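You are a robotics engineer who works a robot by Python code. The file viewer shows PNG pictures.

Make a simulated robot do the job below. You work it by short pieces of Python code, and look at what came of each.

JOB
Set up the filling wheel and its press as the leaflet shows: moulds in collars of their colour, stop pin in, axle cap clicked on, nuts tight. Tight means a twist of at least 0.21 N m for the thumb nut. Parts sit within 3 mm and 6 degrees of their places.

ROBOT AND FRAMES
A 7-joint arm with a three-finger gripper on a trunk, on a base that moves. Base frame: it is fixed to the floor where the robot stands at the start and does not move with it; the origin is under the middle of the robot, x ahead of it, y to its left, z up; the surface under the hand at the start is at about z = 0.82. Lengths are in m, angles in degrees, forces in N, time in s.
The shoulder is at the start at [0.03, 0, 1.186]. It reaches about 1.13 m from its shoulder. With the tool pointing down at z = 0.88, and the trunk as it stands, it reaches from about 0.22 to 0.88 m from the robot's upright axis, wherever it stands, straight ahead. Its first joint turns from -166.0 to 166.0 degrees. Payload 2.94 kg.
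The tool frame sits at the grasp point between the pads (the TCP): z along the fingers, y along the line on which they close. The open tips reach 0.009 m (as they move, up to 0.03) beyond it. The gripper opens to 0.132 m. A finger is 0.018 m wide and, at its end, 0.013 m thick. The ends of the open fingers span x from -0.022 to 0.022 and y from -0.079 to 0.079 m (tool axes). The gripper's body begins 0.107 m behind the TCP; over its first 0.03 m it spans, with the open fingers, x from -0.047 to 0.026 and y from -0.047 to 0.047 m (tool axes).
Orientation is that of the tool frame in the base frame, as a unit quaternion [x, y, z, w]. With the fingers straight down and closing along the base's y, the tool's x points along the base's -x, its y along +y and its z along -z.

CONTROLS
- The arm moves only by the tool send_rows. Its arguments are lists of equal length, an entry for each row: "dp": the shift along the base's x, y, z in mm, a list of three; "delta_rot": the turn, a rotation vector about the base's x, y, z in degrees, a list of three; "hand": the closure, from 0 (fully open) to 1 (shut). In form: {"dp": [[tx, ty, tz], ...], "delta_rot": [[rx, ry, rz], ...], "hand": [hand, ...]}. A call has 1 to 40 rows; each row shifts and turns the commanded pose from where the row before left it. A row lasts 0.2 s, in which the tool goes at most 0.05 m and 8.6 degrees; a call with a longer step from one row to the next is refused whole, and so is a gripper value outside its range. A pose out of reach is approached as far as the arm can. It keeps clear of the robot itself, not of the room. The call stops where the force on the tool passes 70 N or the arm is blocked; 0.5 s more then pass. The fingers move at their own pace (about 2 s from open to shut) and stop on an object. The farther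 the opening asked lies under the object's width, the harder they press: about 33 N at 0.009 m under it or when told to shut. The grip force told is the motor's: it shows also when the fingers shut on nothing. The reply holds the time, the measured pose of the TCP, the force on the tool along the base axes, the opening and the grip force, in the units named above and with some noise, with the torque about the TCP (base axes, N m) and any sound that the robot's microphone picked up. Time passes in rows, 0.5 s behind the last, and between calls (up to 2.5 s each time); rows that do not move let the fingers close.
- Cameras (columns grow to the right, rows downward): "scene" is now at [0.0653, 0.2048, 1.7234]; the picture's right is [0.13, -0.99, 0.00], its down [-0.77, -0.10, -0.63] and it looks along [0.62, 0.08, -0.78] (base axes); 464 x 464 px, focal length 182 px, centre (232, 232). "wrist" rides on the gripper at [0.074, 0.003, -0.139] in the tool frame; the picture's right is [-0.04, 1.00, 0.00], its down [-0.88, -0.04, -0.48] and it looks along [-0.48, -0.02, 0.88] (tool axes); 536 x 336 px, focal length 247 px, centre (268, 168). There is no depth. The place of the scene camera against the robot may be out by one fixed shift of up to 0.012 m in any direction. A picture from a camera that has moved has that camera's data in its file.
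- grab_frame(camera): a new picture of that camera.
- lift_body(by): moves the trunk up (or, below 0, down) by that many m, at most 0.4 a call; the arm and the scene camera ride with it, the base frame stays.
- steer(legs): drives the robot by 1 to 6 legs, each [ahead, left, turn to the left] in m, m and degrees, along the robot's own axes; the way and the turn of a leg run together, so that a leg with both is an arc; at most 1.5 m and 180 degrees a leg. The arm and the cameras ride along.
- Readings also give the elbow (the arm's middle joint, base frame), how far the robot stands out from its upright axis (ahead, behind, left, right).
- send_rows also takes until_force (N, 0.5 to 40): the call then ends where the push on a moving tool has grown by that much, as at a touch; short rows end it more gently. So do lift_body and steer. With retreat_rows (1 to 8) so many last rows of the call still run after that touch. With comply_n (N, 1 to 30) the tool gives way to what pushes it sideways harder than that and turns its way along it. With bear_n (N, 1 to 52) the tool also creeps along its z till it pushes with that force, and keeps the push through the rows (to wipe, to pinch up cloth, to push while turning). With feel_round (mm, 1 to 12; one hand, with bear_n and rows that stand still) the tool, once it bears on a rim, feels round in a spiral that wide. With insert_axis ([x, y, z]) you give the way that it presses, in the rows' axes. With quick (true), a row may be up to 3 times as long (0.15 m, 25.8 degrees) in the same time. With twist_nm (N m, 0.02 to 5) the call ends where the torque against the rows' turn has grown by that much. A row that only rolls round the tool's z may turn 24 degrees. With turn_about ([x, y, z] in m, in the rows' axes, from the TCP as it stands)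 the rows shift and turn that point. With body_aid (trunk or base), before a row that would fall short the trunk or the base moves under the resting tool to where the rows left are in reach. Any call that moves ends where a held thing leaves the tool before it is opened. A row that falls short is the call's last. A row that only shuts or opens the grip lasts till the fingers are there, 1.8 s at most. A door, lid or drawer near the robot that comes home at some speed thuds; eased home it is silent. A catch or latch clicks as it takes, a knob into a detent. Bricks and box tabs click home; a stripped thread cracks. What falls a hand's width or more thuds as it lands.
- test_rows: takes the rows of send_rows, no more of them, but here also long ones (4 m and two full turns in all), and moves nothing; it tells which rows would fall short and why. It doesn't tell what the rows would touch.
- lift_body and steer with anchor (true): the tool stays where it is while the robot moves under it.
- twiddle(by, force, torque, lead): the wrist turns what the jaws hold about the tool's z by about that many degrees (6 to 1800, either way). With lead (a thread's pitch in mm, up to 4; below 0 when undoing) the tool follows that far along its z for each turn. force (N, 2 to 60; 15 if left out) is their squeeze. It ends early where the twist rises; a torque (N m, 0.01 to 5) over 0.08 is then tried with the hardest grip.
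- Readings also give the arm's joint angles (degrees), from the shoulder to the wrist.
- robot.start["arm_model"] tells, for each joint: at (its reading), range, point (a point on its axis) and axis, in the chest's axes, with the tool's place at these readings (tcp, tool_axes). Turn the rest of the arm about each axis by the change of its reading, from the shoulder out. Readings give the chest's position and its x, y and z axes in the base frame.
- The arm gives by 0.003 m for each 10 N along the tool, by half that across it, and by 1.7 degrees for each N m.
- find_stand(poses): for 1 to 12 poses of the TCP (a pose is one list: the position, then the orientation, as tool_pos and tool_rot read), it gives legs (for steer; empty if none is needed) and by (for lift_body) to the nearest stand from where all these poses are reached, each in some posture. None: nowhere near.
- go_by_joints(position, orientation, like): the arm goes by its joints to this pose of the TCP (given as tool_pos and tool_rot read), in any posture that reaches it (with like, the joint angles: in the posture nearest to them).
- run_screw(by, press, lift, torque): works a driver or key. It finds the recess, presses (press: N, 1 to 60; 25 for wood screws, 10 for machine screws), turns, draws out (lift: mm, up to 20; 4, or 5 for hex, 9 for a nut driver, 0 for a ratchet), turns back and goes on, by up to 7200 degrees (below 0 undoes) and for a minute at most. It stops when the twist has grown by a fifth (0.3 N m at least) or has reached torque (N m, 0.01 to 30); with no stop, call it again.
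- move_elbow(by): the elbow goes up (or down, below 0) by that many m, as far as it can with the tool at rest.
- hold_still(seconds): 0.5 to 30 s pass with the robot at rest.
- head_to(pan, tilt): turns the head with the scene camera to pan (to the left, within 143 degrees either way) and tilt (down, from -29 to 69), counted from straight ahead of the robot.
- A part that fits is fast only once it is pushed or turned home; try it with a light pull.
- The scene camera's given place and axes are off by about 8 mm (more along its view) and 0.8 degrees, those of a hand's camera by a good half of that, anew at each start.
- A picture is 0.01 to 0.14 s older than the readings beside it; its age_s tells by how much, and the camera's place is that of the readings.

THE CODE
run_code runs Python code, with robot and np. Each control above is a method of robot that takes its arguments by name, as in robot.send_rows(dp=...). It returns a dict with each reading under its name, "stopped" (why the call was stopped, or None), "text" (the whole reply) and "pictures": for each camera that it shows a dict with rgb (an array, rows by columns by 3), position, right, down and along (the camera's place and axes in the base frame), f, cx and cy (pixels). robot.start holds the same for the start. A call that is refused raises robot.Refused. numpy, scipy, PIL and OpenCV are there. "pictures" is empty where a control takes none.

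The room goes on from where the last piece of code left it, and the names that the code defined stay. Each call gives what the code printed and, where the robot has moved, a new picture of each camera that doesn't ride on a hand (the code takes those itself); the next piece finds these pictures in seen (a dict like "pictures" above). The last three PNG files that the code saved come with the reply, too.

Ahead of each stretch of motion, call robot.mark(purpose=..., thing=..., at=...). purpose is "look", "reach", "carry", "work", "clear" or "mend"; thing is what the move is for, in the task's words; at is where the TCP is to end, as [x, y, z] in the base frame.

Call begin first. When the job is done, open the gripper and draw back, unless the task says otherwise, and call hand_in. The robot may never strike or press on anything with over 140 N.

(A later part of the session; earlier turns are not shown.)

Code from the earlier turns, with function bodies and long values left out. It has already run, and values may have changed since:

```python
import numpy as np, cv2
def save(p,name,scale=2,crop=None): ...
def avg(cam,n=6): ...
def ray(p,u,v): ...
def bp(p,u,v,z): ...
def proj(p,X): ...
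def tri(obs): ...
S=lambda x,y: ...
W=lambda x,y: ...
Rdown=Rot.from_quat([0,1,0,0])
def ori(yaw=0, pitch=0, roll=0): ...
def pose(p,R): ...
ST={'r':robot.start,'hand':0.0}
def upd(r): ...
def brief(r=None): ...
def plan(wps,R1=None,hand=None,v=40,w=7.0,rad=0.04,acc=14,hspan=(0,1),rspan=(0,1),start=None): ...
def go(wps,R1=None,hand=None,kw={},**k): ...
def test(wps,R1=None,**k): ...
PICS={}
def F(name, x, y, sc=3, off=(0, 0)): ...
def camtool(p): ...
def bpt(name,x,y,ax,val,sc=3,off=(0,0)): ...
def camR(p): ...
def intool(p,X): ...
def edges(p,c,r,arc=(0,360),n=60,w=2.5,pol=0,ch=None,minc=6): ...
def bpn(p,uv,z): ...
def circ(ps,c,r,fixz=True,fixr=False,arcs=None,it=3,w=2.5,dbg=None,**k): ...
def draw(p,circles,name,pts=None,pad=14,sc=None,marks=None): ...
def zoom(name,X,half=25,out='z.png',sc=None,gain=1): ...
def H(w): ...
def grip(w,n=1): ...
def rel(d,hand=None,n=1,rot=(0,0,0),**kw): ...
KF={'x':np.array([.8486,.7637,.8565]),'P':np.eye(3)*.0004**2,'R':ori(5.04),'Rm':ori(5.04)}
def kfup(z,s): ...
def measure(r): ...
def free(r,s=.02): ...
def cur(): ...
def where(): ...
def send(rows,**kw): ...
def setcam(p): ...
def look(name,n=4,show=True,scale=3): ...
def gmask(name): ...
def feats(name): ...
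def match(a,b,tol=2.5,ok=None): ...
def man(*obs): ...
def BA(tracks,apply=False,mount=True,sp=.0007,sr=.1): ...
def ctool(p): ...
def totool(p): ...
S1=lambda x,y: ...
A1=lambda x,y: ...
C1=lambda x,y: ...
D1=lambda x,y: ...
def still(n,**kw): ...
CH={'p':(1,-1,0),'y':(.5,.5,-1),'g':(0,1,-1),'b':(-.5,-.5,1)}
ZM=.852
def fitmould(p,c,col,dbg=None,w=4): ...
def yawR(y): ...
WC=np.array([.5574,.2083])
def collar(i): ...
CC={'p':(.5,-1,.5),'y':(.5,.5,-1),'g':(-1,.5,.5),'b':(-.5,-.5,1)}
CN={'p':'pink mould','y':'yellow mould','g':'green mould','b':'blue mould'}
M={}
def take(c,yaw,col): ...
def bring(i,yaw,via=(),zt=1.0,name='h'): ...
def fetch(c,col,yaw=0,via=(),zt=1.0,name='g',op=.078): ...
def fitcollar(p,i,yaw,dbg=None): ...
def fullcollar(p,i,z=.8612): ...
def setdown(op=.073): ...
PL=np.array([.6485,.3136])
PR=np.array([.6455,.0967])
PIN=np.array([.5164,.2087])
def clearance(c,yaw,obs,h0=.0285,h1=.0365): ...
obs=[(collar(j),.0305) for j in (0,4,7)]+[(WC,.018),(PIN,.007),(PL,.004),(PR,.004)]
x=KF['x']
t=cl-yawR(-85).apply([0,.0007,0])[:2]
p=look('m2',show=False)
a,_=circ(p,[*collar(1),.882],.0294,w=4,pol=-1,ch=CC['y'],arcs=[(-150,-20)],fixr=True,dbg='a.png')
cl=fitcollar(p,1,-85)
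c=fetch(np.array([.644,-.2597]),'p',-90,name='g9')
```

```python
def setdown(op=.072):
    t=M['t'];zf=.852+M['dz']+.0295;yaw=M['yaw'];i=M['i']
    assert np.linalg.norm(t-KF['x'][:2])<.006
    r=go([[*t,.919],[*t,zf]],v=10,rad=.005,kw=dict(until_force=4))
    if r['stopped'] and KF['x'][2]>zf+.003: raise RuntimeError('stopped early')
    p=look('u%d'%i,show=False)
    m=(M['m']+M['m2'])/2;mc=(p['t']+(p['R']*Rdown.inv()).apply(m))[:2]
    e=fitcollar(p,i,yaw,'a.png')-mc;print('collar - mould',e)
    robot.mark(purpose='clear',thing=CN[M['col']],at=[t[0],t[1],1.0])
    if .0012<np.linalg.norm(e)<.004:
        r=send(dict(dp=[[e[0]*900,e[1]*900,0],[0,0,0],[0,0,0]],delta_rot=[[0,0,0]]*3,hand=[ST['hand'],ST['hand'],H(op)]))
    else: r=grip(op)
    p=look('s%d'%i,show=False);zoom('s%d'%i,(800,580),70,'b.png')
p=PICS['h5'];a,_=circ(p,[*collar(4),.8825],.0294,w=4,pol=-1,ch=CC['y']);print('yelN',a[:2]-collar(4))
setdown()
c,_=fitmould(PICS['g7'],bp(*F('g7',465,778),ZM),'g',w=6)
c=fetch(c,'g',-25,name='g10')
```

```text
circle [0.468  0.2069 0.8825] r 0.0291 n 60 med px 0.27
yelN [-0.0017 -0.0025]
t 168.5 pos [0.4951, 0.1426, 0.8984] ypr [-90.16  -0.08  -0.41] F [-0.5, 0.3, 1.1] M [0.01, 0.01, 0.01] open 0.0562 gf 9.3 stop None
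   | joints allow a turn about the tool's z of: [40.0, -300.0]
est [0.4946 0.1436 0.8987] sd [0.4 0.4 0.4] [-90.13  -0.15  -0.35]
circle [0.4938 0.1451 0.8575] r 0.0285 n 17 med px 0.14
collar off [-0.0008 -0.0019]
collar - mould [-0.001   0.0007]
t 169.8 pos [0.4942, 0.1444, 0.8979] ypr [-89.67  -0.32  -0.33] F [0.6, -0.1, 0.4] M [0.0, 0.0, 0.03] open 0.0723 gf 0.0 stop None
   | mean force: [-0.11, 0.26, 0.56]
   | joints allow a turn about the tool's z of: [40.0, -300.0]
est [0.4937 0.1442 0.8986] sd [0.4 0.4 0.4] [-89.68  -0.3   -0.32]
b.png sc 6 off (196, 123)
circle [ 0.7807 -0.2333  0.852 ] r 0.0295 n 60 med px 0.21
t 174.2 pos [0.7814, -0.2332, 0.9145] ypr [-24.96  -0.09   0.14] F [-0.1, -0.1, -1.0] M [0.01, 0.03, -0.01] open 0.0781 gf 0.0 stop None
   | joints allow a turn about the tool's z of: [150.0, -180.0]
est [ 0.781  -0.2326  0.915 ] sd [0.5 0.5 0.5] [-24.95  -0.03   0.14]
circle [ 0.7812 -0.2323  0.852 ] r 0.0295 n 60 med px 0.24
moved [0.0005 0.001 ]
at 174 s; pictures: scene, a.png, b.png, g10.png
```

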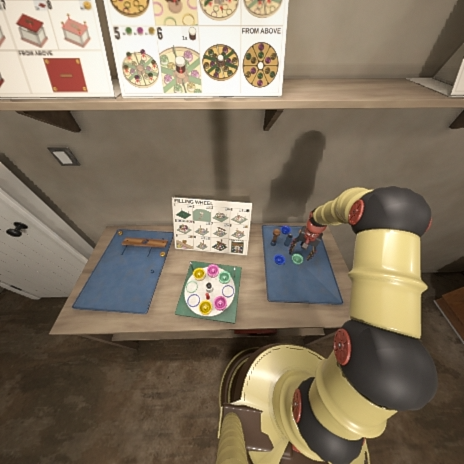

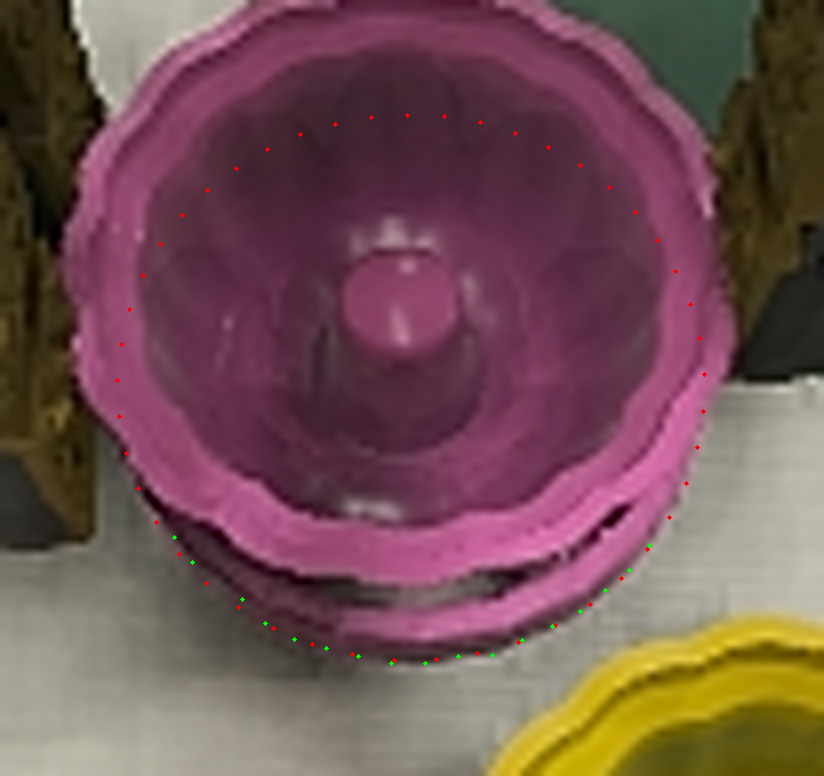

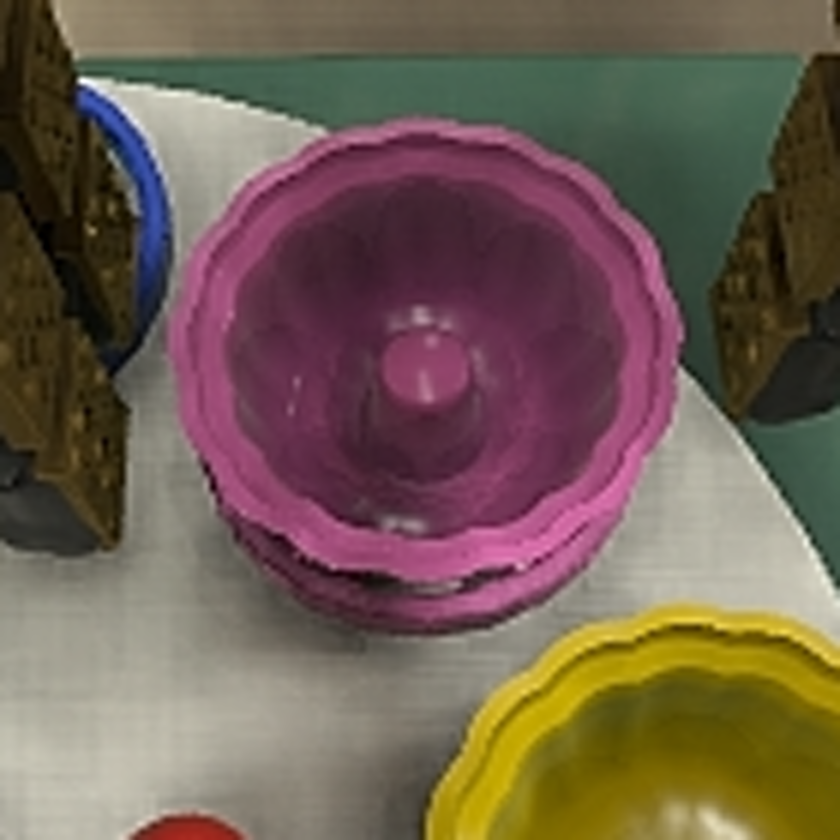

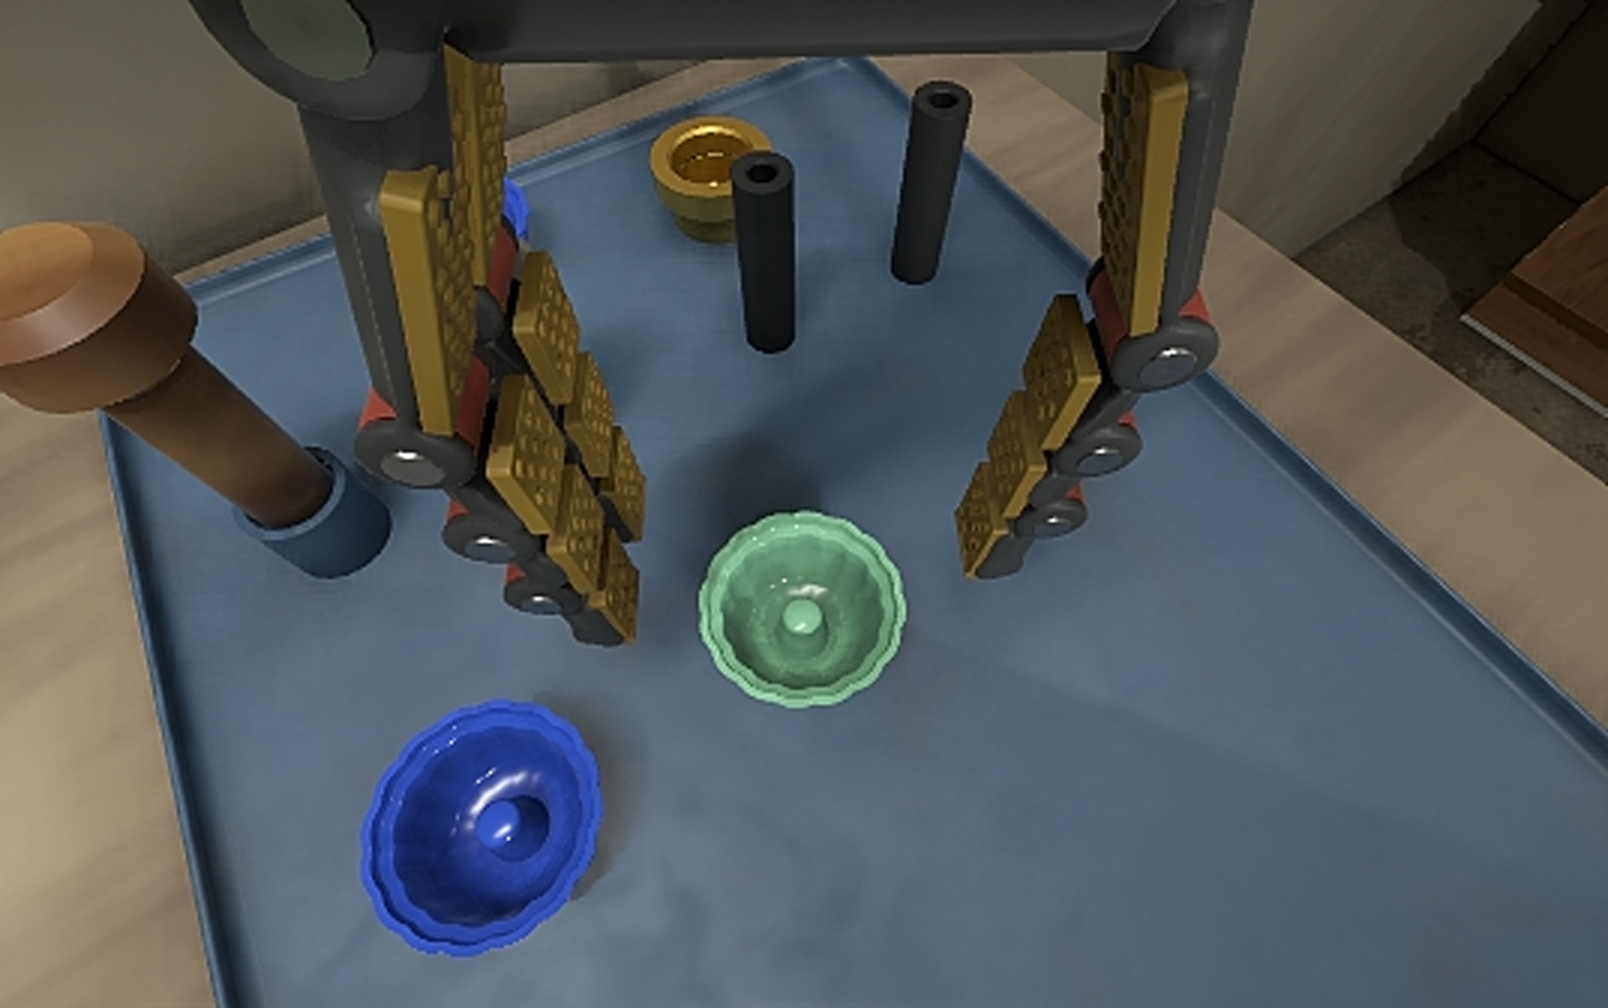

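```python
take(c,-25,'g')
bring(2,-27,name='h2')
print(circ(totool(PICS['h2']),M['m'],.0295,arcs=[(130,230)],fixr=True,pol=-1,ch=CC['g']))
```

```text
t 175.4 pos [0.7812, -0.2331, 0.8704] ypr [-24.96   0.     0.  ] F [0.9, 0.0, 0.1] M [-0.01, -0.01, 0.02] open 0.0781 gf 0.0 stop None
   | joints allow a turn about the tool's z of: [150.0, -180.0]
est [ 0.7815 -0.2328  0.8703] sd [0.4 0.4 0.4] [-24.94  -0.     0.04]
t 176.8 pos [0.7814, -0.2332, 0.8702] ypr [-24.96   0.     0.  ] F [0.1, -0.4, 0.4] M [-0.03, 0.02, 0.01] open 0.0565 gf 11.6 stop None
   | mean force: [0.17, -0.17, -0.01]
   | joints allow a turn about the tool's z of: [150.0, -180.0]
est [ 0.7814 -0.2327  0.8703] sd [0.4 0.4 0.4] [-24.94   0.02   0.03]
circle [ 0.0001  0.0005 -0.0183] r 0.0295 n 40 med px 0.24
t 181.7 pos [0.5585, 0.2947, 0.9307] ypr [-27.07  -0.05  -0.22] F [0.1, -0.2, 0.4] M [-0.01, 0.0, 0.02] open 0.0565 gf 11.5 stop None
   | joints allow a turn about the tool's z of: [90.0, -250.0]
est [0.5582 0.2953 0.9313] sd [0.5 0.5 0.5] [-27.16  -0.05  -0.23]
circle [ 0.0001  0.0007 -0.0183] r 0.0295 n 20 med px 0.39
circle [0.5576 0.2968 0.8575] r 0.0285 n 17 med px 0.10
collar off [-0.0009  0.0008]
corr [-0.001   0.0009]
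circle [ 0.0001  0.0005 -0.0183] r 0.0295 n 14 med px 0.24
(array([ 0.0001,  0.0005, -0.0183]), 0.0295)
at 182 s; pictures: scene, h2.png, a.png
```

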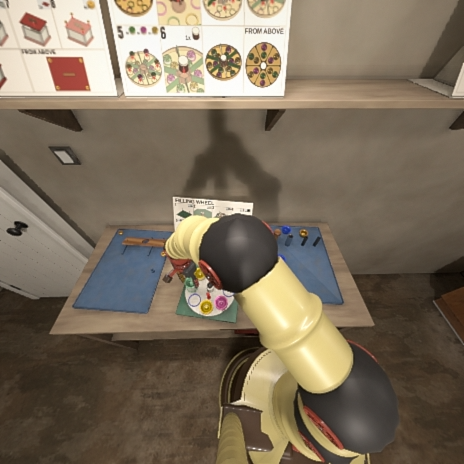

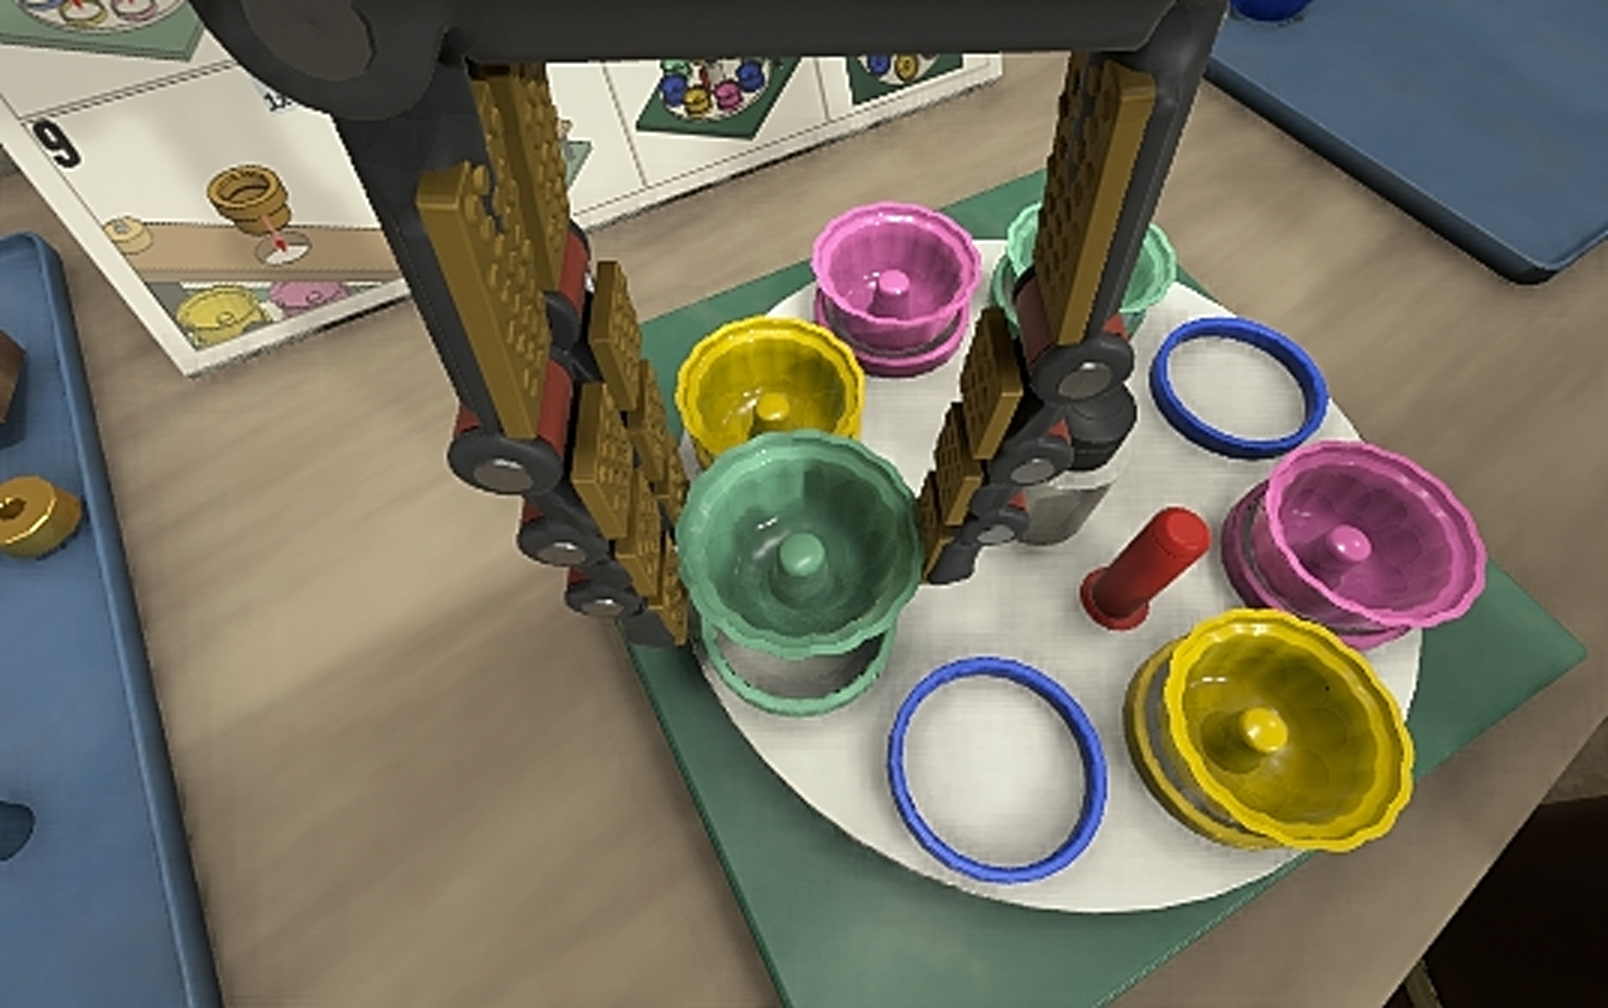

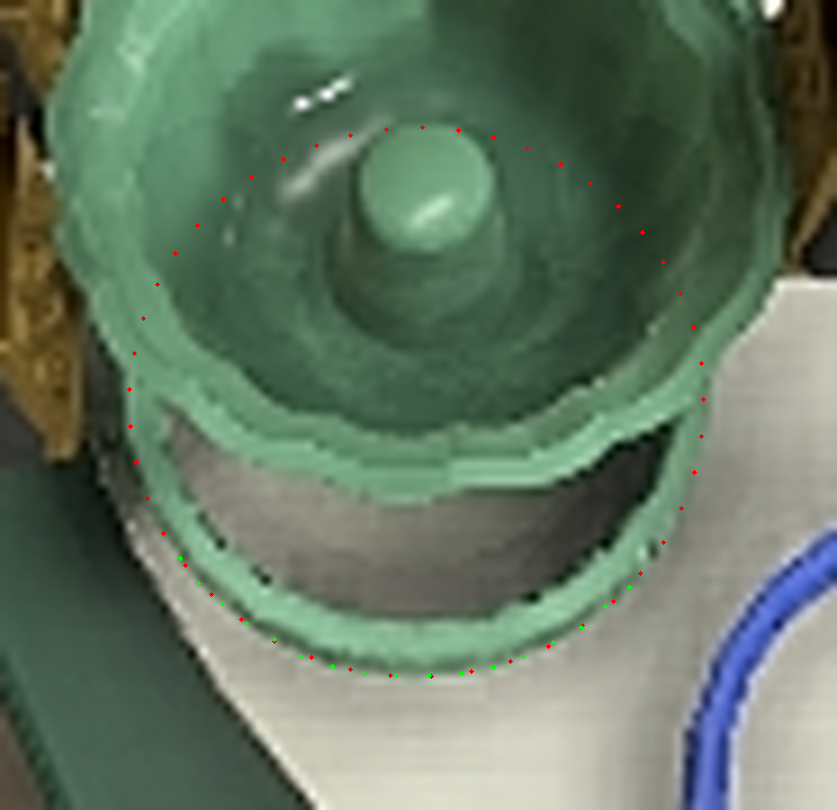

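```python
setdown()
c,_=fitmould(PICS['g10'],bp(*F('g10',481,826),ZM),'b',w=6)
c=fetch(c,'b',0,name='g11')
```

```text
t 183.3 pos [0.5567, 0.2952, 0.9009] ypr [-27.18  -0.17  -0.2 ] F [-0.5, 0.0, 0.6] M [0.0, 0.0, 0.03] open 0.0565 gf 12.1 stop None
   | joints allow a turn about the tool's z of: [90.0, -250.0]
est [0.5571 0.2959 0.9006] sd [0.4 0.4 0.4] [-27.18  -0.09  -0.19]
circle [0.5579 0.2979 0.8575] r 0.0285 n 17 med px 0.07
collar off [-0.0006  0.0019]
collar - mould [0.0005 0.0015]
t 184.4 pos [0.5565, 0.2968, 0.9003] ypr [-27.18  -0.08  -0.33] F [0.4, 0.3, 0.0] M [0.01, 0.0, 0.02] open 0.0715 gf 0.1 stop None
   | mean force: [0.35, -0.07, 0.33]
   | joints allow a turn about the tool's z of: [90.0, -250.0]
est [0.5573 0.2973 0.9004] sd [0.4 0.4 0.4] [-27.18  -0.09  -0.3 ]
b.png sc 6 off (196, 123)
circle [ 0.7673 -0.1353  0.852 ] r 0.0295 n 60 med px 0.24
t 188.2 pos [0.7678, -0.1359, 0.9151] ypr [-0.    0.23 -0.11] F [0.3, -0.3, -1.4] M [0.02, 0.0, 0.02] open 0.0777 gf 0.1 stop None
   | joints allow a turn about the tool's z of: [170.0, -170.0]
est [ 0.7675 -0.1355  0.9152] sd [0.5 0.5 0.5] [ 0.03  0.27 -0.1 ]
circle [ 0.7672 -0.135   0.852 ] r 0.0293 n 60 med px 0.23
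moved [-0.0002  0.0003]
at 188 s; pictures: scene, a.png, b.png, g11.png
```

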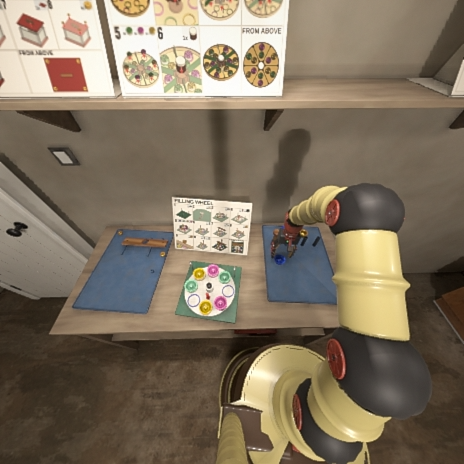

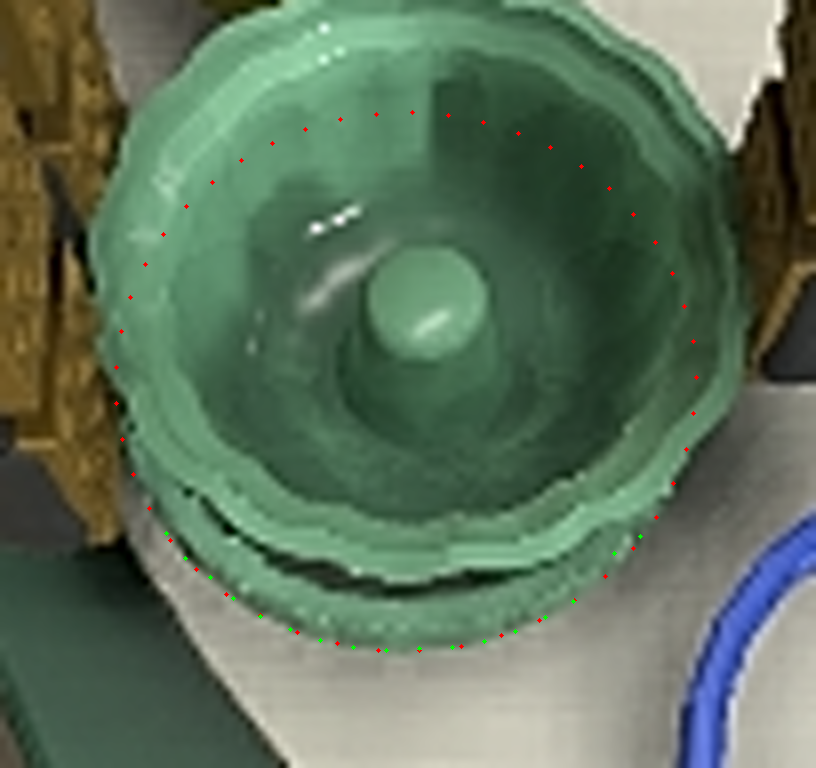

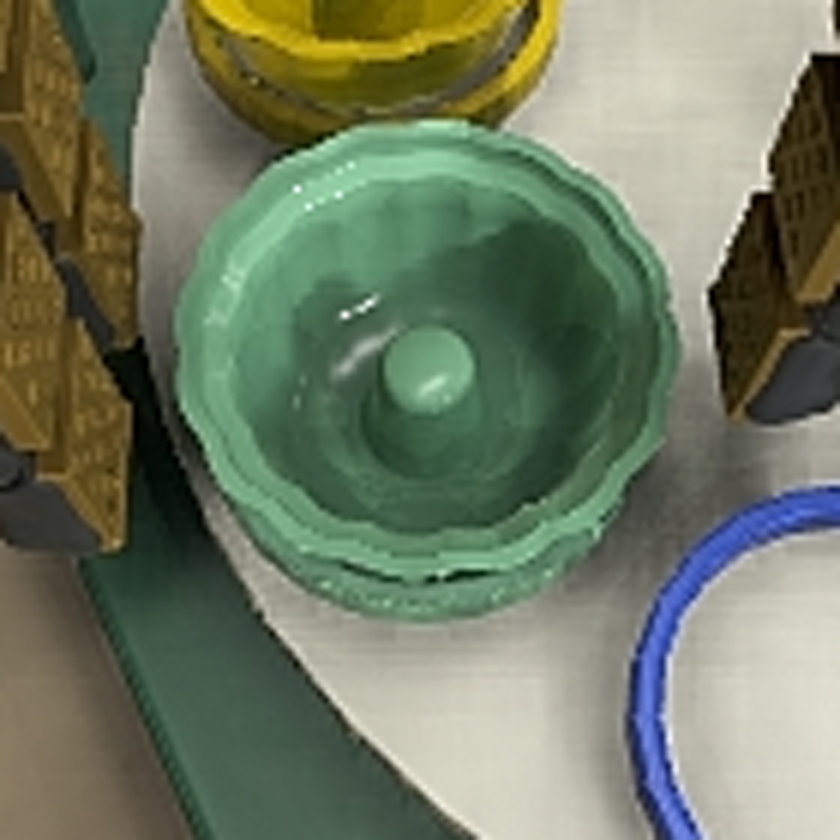

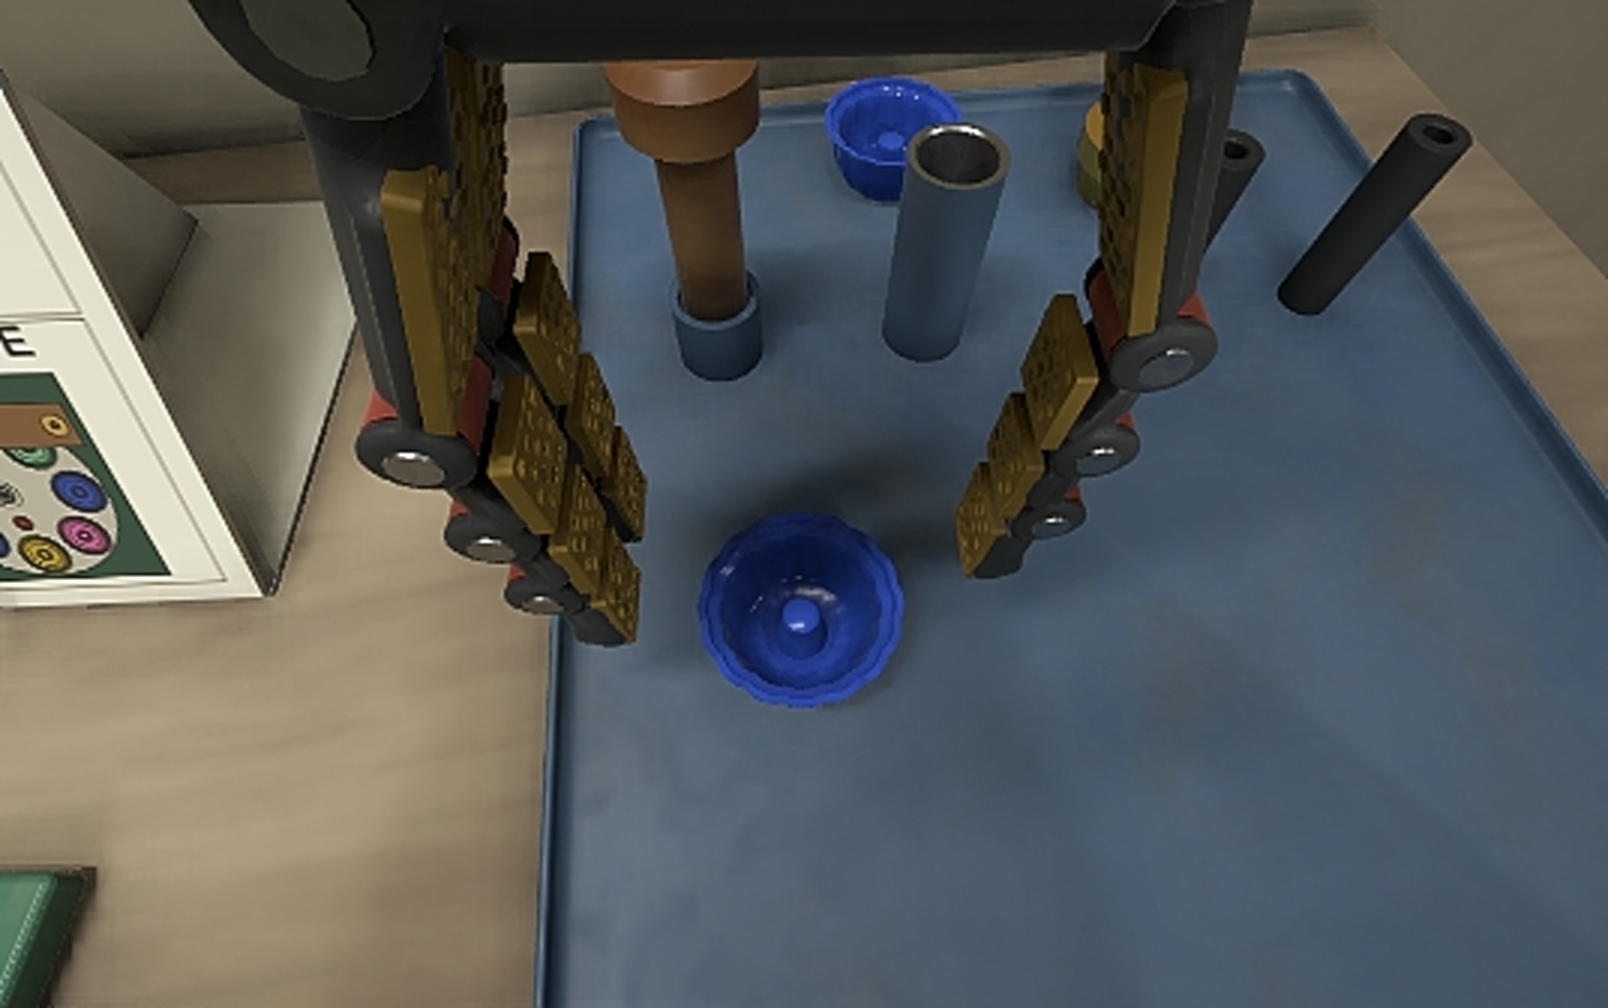

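```python
take(c,0,'b')
bring(6,-1,name='h6')
```

```text
t 189.4 pos [0.7674, -0.1349, 0.869] ypr [ 0.   -0.11 -0.23] F [-0.2, 1.0, 0.1] M [-0.01, 0.01, 0.04] open 0.0777 gf 0.1 stop None
   | joints allow a turn about the tool's z of: [170.0, -170.0]
est [ 0.7674 -0.1352  0.8699] sd [0.4 0.4 0.4] [ 0.05 -0.12 -0.19]
t 190.8 pos [0.7672, -0.1364, 0.8706] ypr [ 0.    0.   -0.23] F [0.0, 0.7, 0.4] M [-0.02, 0.02, 0.01] open 0.0571 gf 11.6 stop None
   | mean force: [-0.01, -0.18, 0.03]
   | joints allow a turn about the tool's z of: [170.0, -170.0]
est [ 0.7671 -0.1355  0.8702] sd [0.4 0.4 0.4] [ 0.05 -0.02 -0.22]
circle [-0.0008  0.0004 -0.0182] r 0.0292 n 32 med px 0.41
t 194.1 pos [0.5576, 0.1209, 0.9315] ypr [-1.15 -0.23 -0.23] F [0.1, 0.7, 0.3] M [0.01, 0.0, -0.03] open 0.0571 gf 11.6 stop None
   | joints allow a turn about the tool's z of: [130.0, -200.0]
est [0.5572 0.1207 0.9321] sd [0.5 0.5 0.5] [-1.07 -0.26 -0.21]
circle [-0.0009  0.0001 -0.0182] r 0.0295 n 20 med px 0.40
circle [0.5563 0.1183 0.8575] r 0.0285 n 18 med px 0.11
collar off [-0.0001 -0.0024]
corr [-0.0001 -0.0027]
at 194 s; pictures: scene, h6.png, a.png
```

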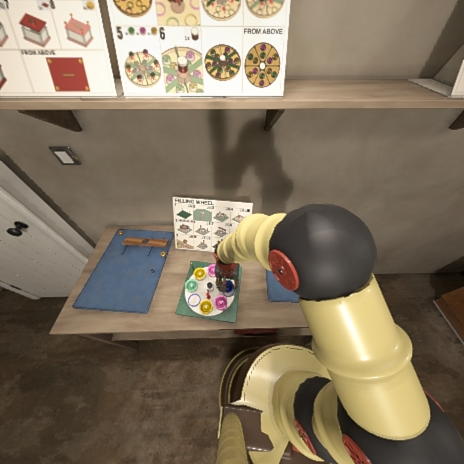

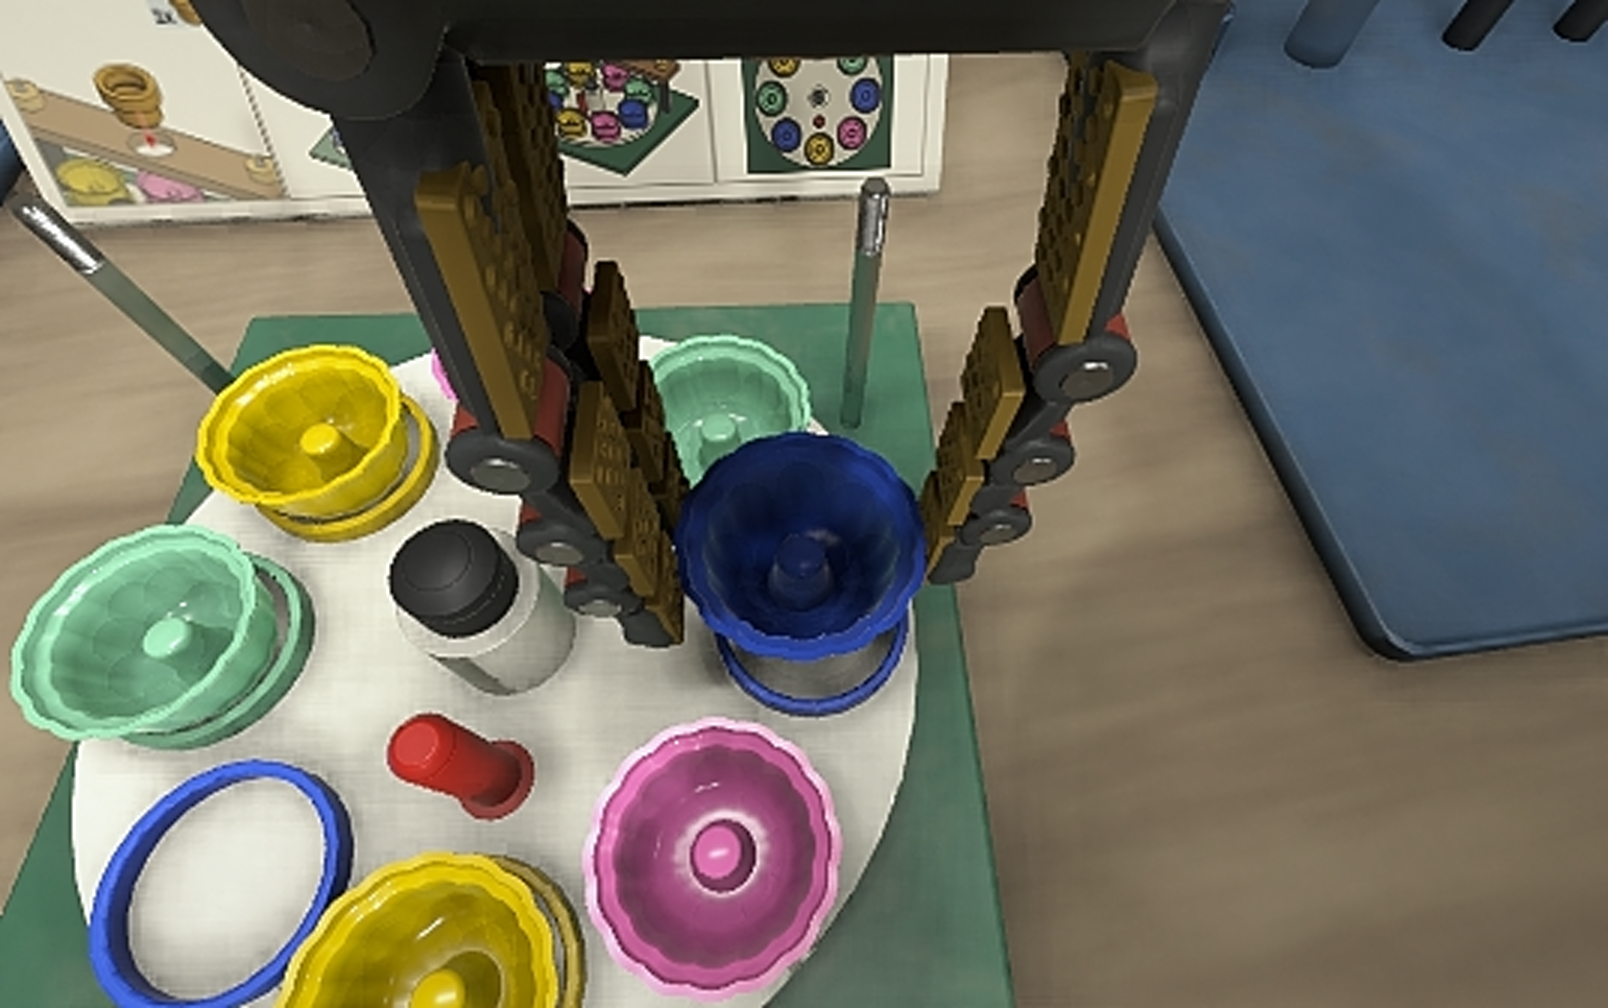

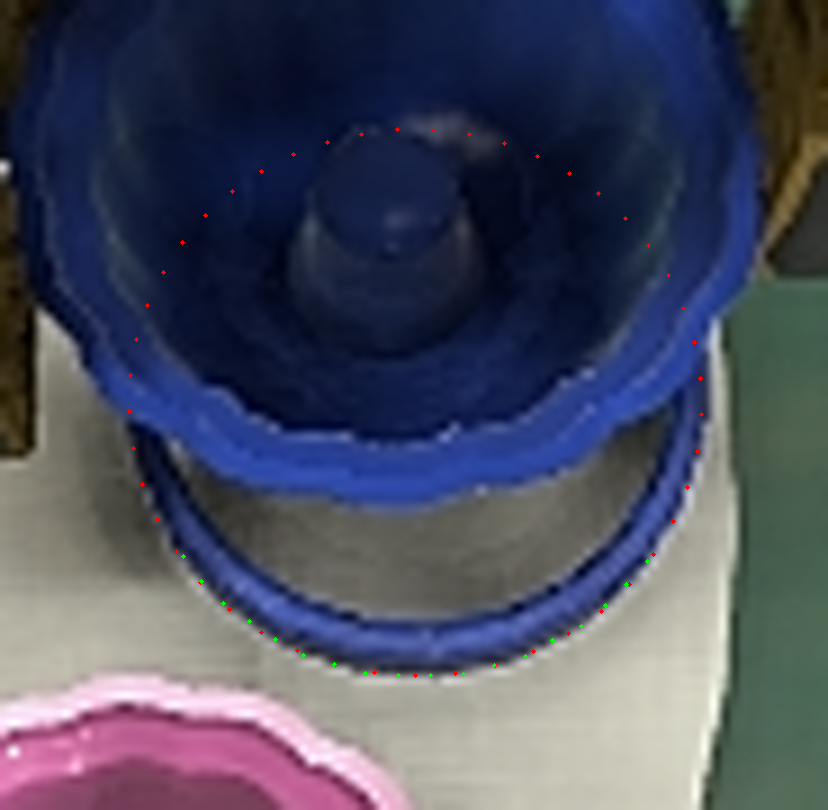

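```python
setdown(.070)
c,_=circ(PICS['g11'],bp(*F('g11',893,121),ZM),.0295,pol=-1,ch=CH['b'],arcs=[(-40,140)],fixr=True)
c=fetch(c,'b',5,via=[[.75,-.14,1.02]],zt=1.02,name='g12')
```

```text
t 195.8 pos [0.5577, 0.1171, 0.8998] ypr [-1.15 -0.23 -0.23] F [-0.5, -1.1, 1.0] M [0.03, 0.02, 0.01] open 0.0571 gf 11.5 stop None
   | joints allow a turn about the tool's z of: [130.0, -200.0]
est [0.5573 0.1177 0.8997] sd [0.4 0.4 0.4] [-1.06 -0.21 -0.19]
circle [0.5561 0.1196 0.8575] r 0.0285 n 18 med px 0.11
collar off [-0.0002 -0.001 ]
collar - mould [-0.0004  0.0017]
t 196.9 pos [0.5581, 0.1187, 0.8996] ypr [-1.15 -0.12 -0.34] F [0.0, 0.3, 0.1] M [-0.03, 0.0, -0.02] open 0.0703 gf 0.0 stop None
   | mean force: [-0.15, -0.02, 0.64]
   | joints allow a turn about the tool's z of: [130.0, -200.0]
est [0.5574 0.1192 0.8997] sd [0.4 0.4 0.4] [-1.11 -0.17 -0.28]
b.png sc 6 off (196, 123)
circle [ 0.983  -0.1832  0.852 ] r 0.0295 n 30 med px 0.13
t 202.0 pos [0.9829, -0.1835, 0.9127] ypr [ 5.16 -0.01  0.11] F [0.1, -0.2, 0.6] M [0.01, 0.01, 0.03] open 0.0783 gf 0.1 stop None
   | joints allow a turn about the tool's z of: [180.0, -160.0]
est [ 0.9829 -0.1832  0.9137] sd [0.5 0.5 0.5] [ 5.13 -0.04  0.07]
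circle [ 0.9831 -0.1835  0.852 ] r 0.0295 n 60 med px 0.24
moved [ 0.0001 -0.0003]
at 202 s; pictures: scene, a.png, b.png, g12.png
```

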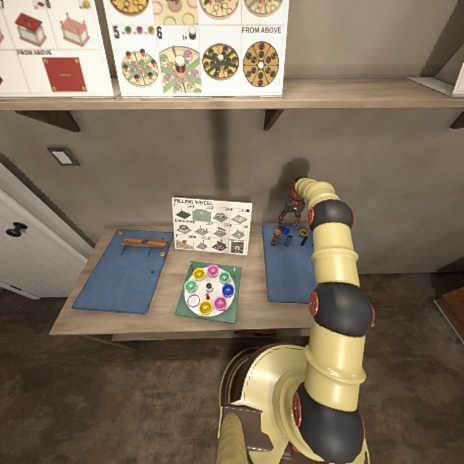

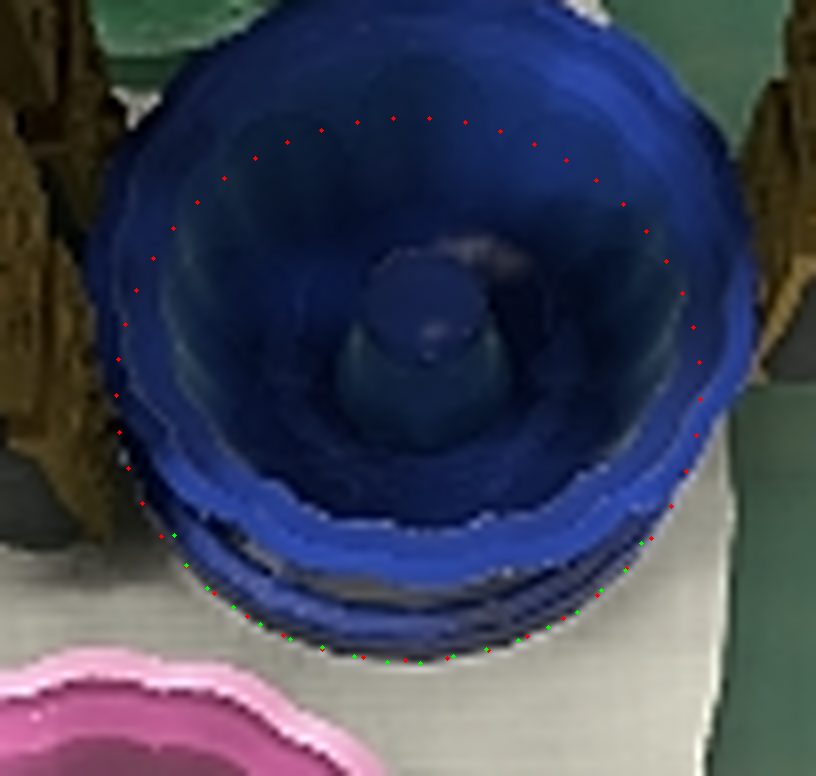

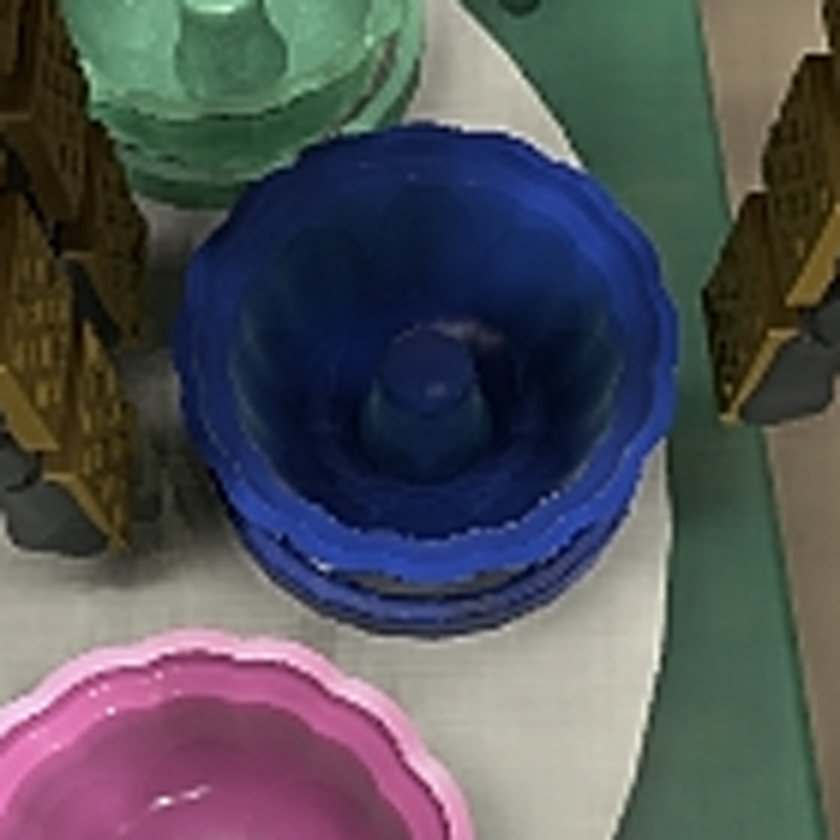

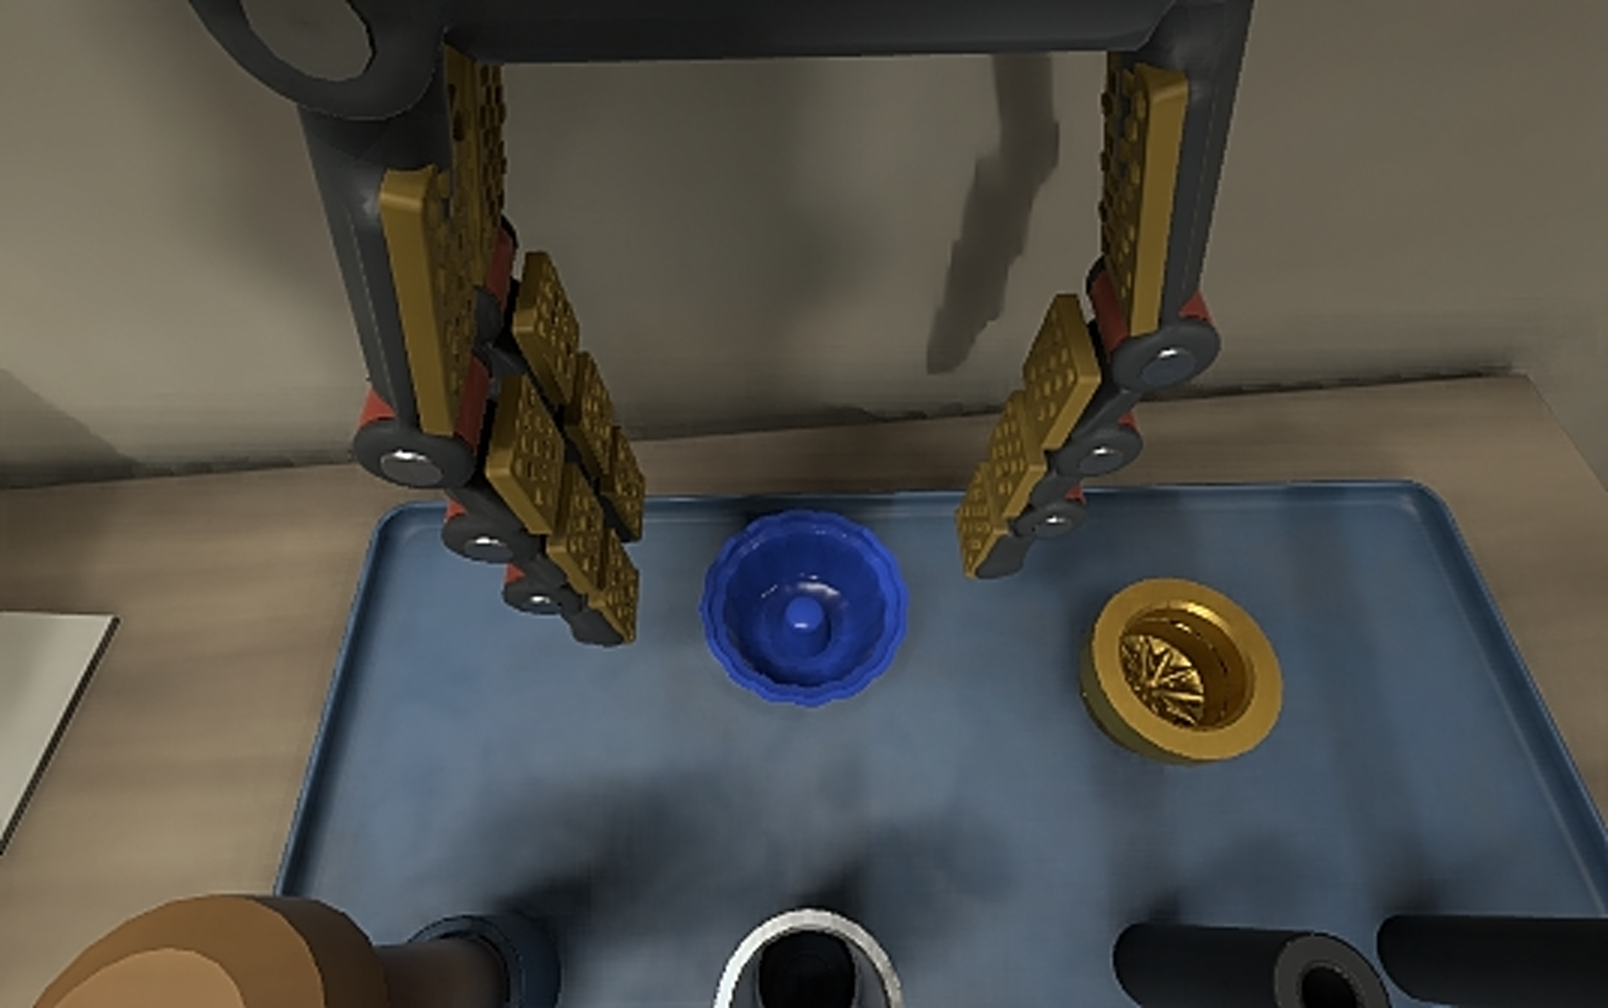

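```python
take(c,5,'b')
bring(3,48,via=[[.75,-.14,1.025]],zt=1.025,name='h3')
```

```text
t 203.1 pos [0.9831, -0.184, 0.8688] ypr [5.16 0.   0.  ] F [0.0, 0.4, 0.0] M [0.02, 0.0, 0.04] open 0.0783 gf 0.0 stop None
   | joints allow a turn about the tool's z of: [180.0, -160.0]
est [ 0.9835 -0.1838  0.8697] sd [0.4 0.4 0.4] [ 5.14  0.02 -0.02]
t 204.5 pos [0.9838, -0.1848, 0.8693] ypr [5.16 0.11 0.01] F [0.2, 0.9, 0.5] M [-0.01, 0.01, 0.0] open 0.0572 gf 12.7 stop None
   | mean force: [0.23, 0.16, 0.17]
   | joints allow a turn about the tool's z of: [180.0, -160.0]
est [ 0.9836 -0.1839  0.8696] sd [0.4 0.4 0.4] [ 5.08  0.08 -0.01]
circle [-0.0008  0.0009 -0.0176] r 0.0294 n 40 med px 0.27
t 209.7 pos [0.4959, 0.2711, 0.9318] ypr [47.8  -0.15  0.06] F [0.0, -1.3, 0.0] M [0.03, -0.01, 0.0] open 0.0572 gf 12.8 stop None
   | joints allow a turn about the tool's z of: [160.0, -170.0]
est [0.4958 0.271  0.932 ] sd [0.5 0.5 0.5] [47.82 -0.14  0.12]
circle [-0.001   0.0012 -0.0176] r 0.0295 n 20 med px 0.25
circle [0.4942 0.2712 0.8575] r 0.0285 n 18 med px 0.09
collar off [-0.0019  0.0001]
corr [-0.0002  0.0001]
at 210 s; pictures: scene, h3.png, a.png
```

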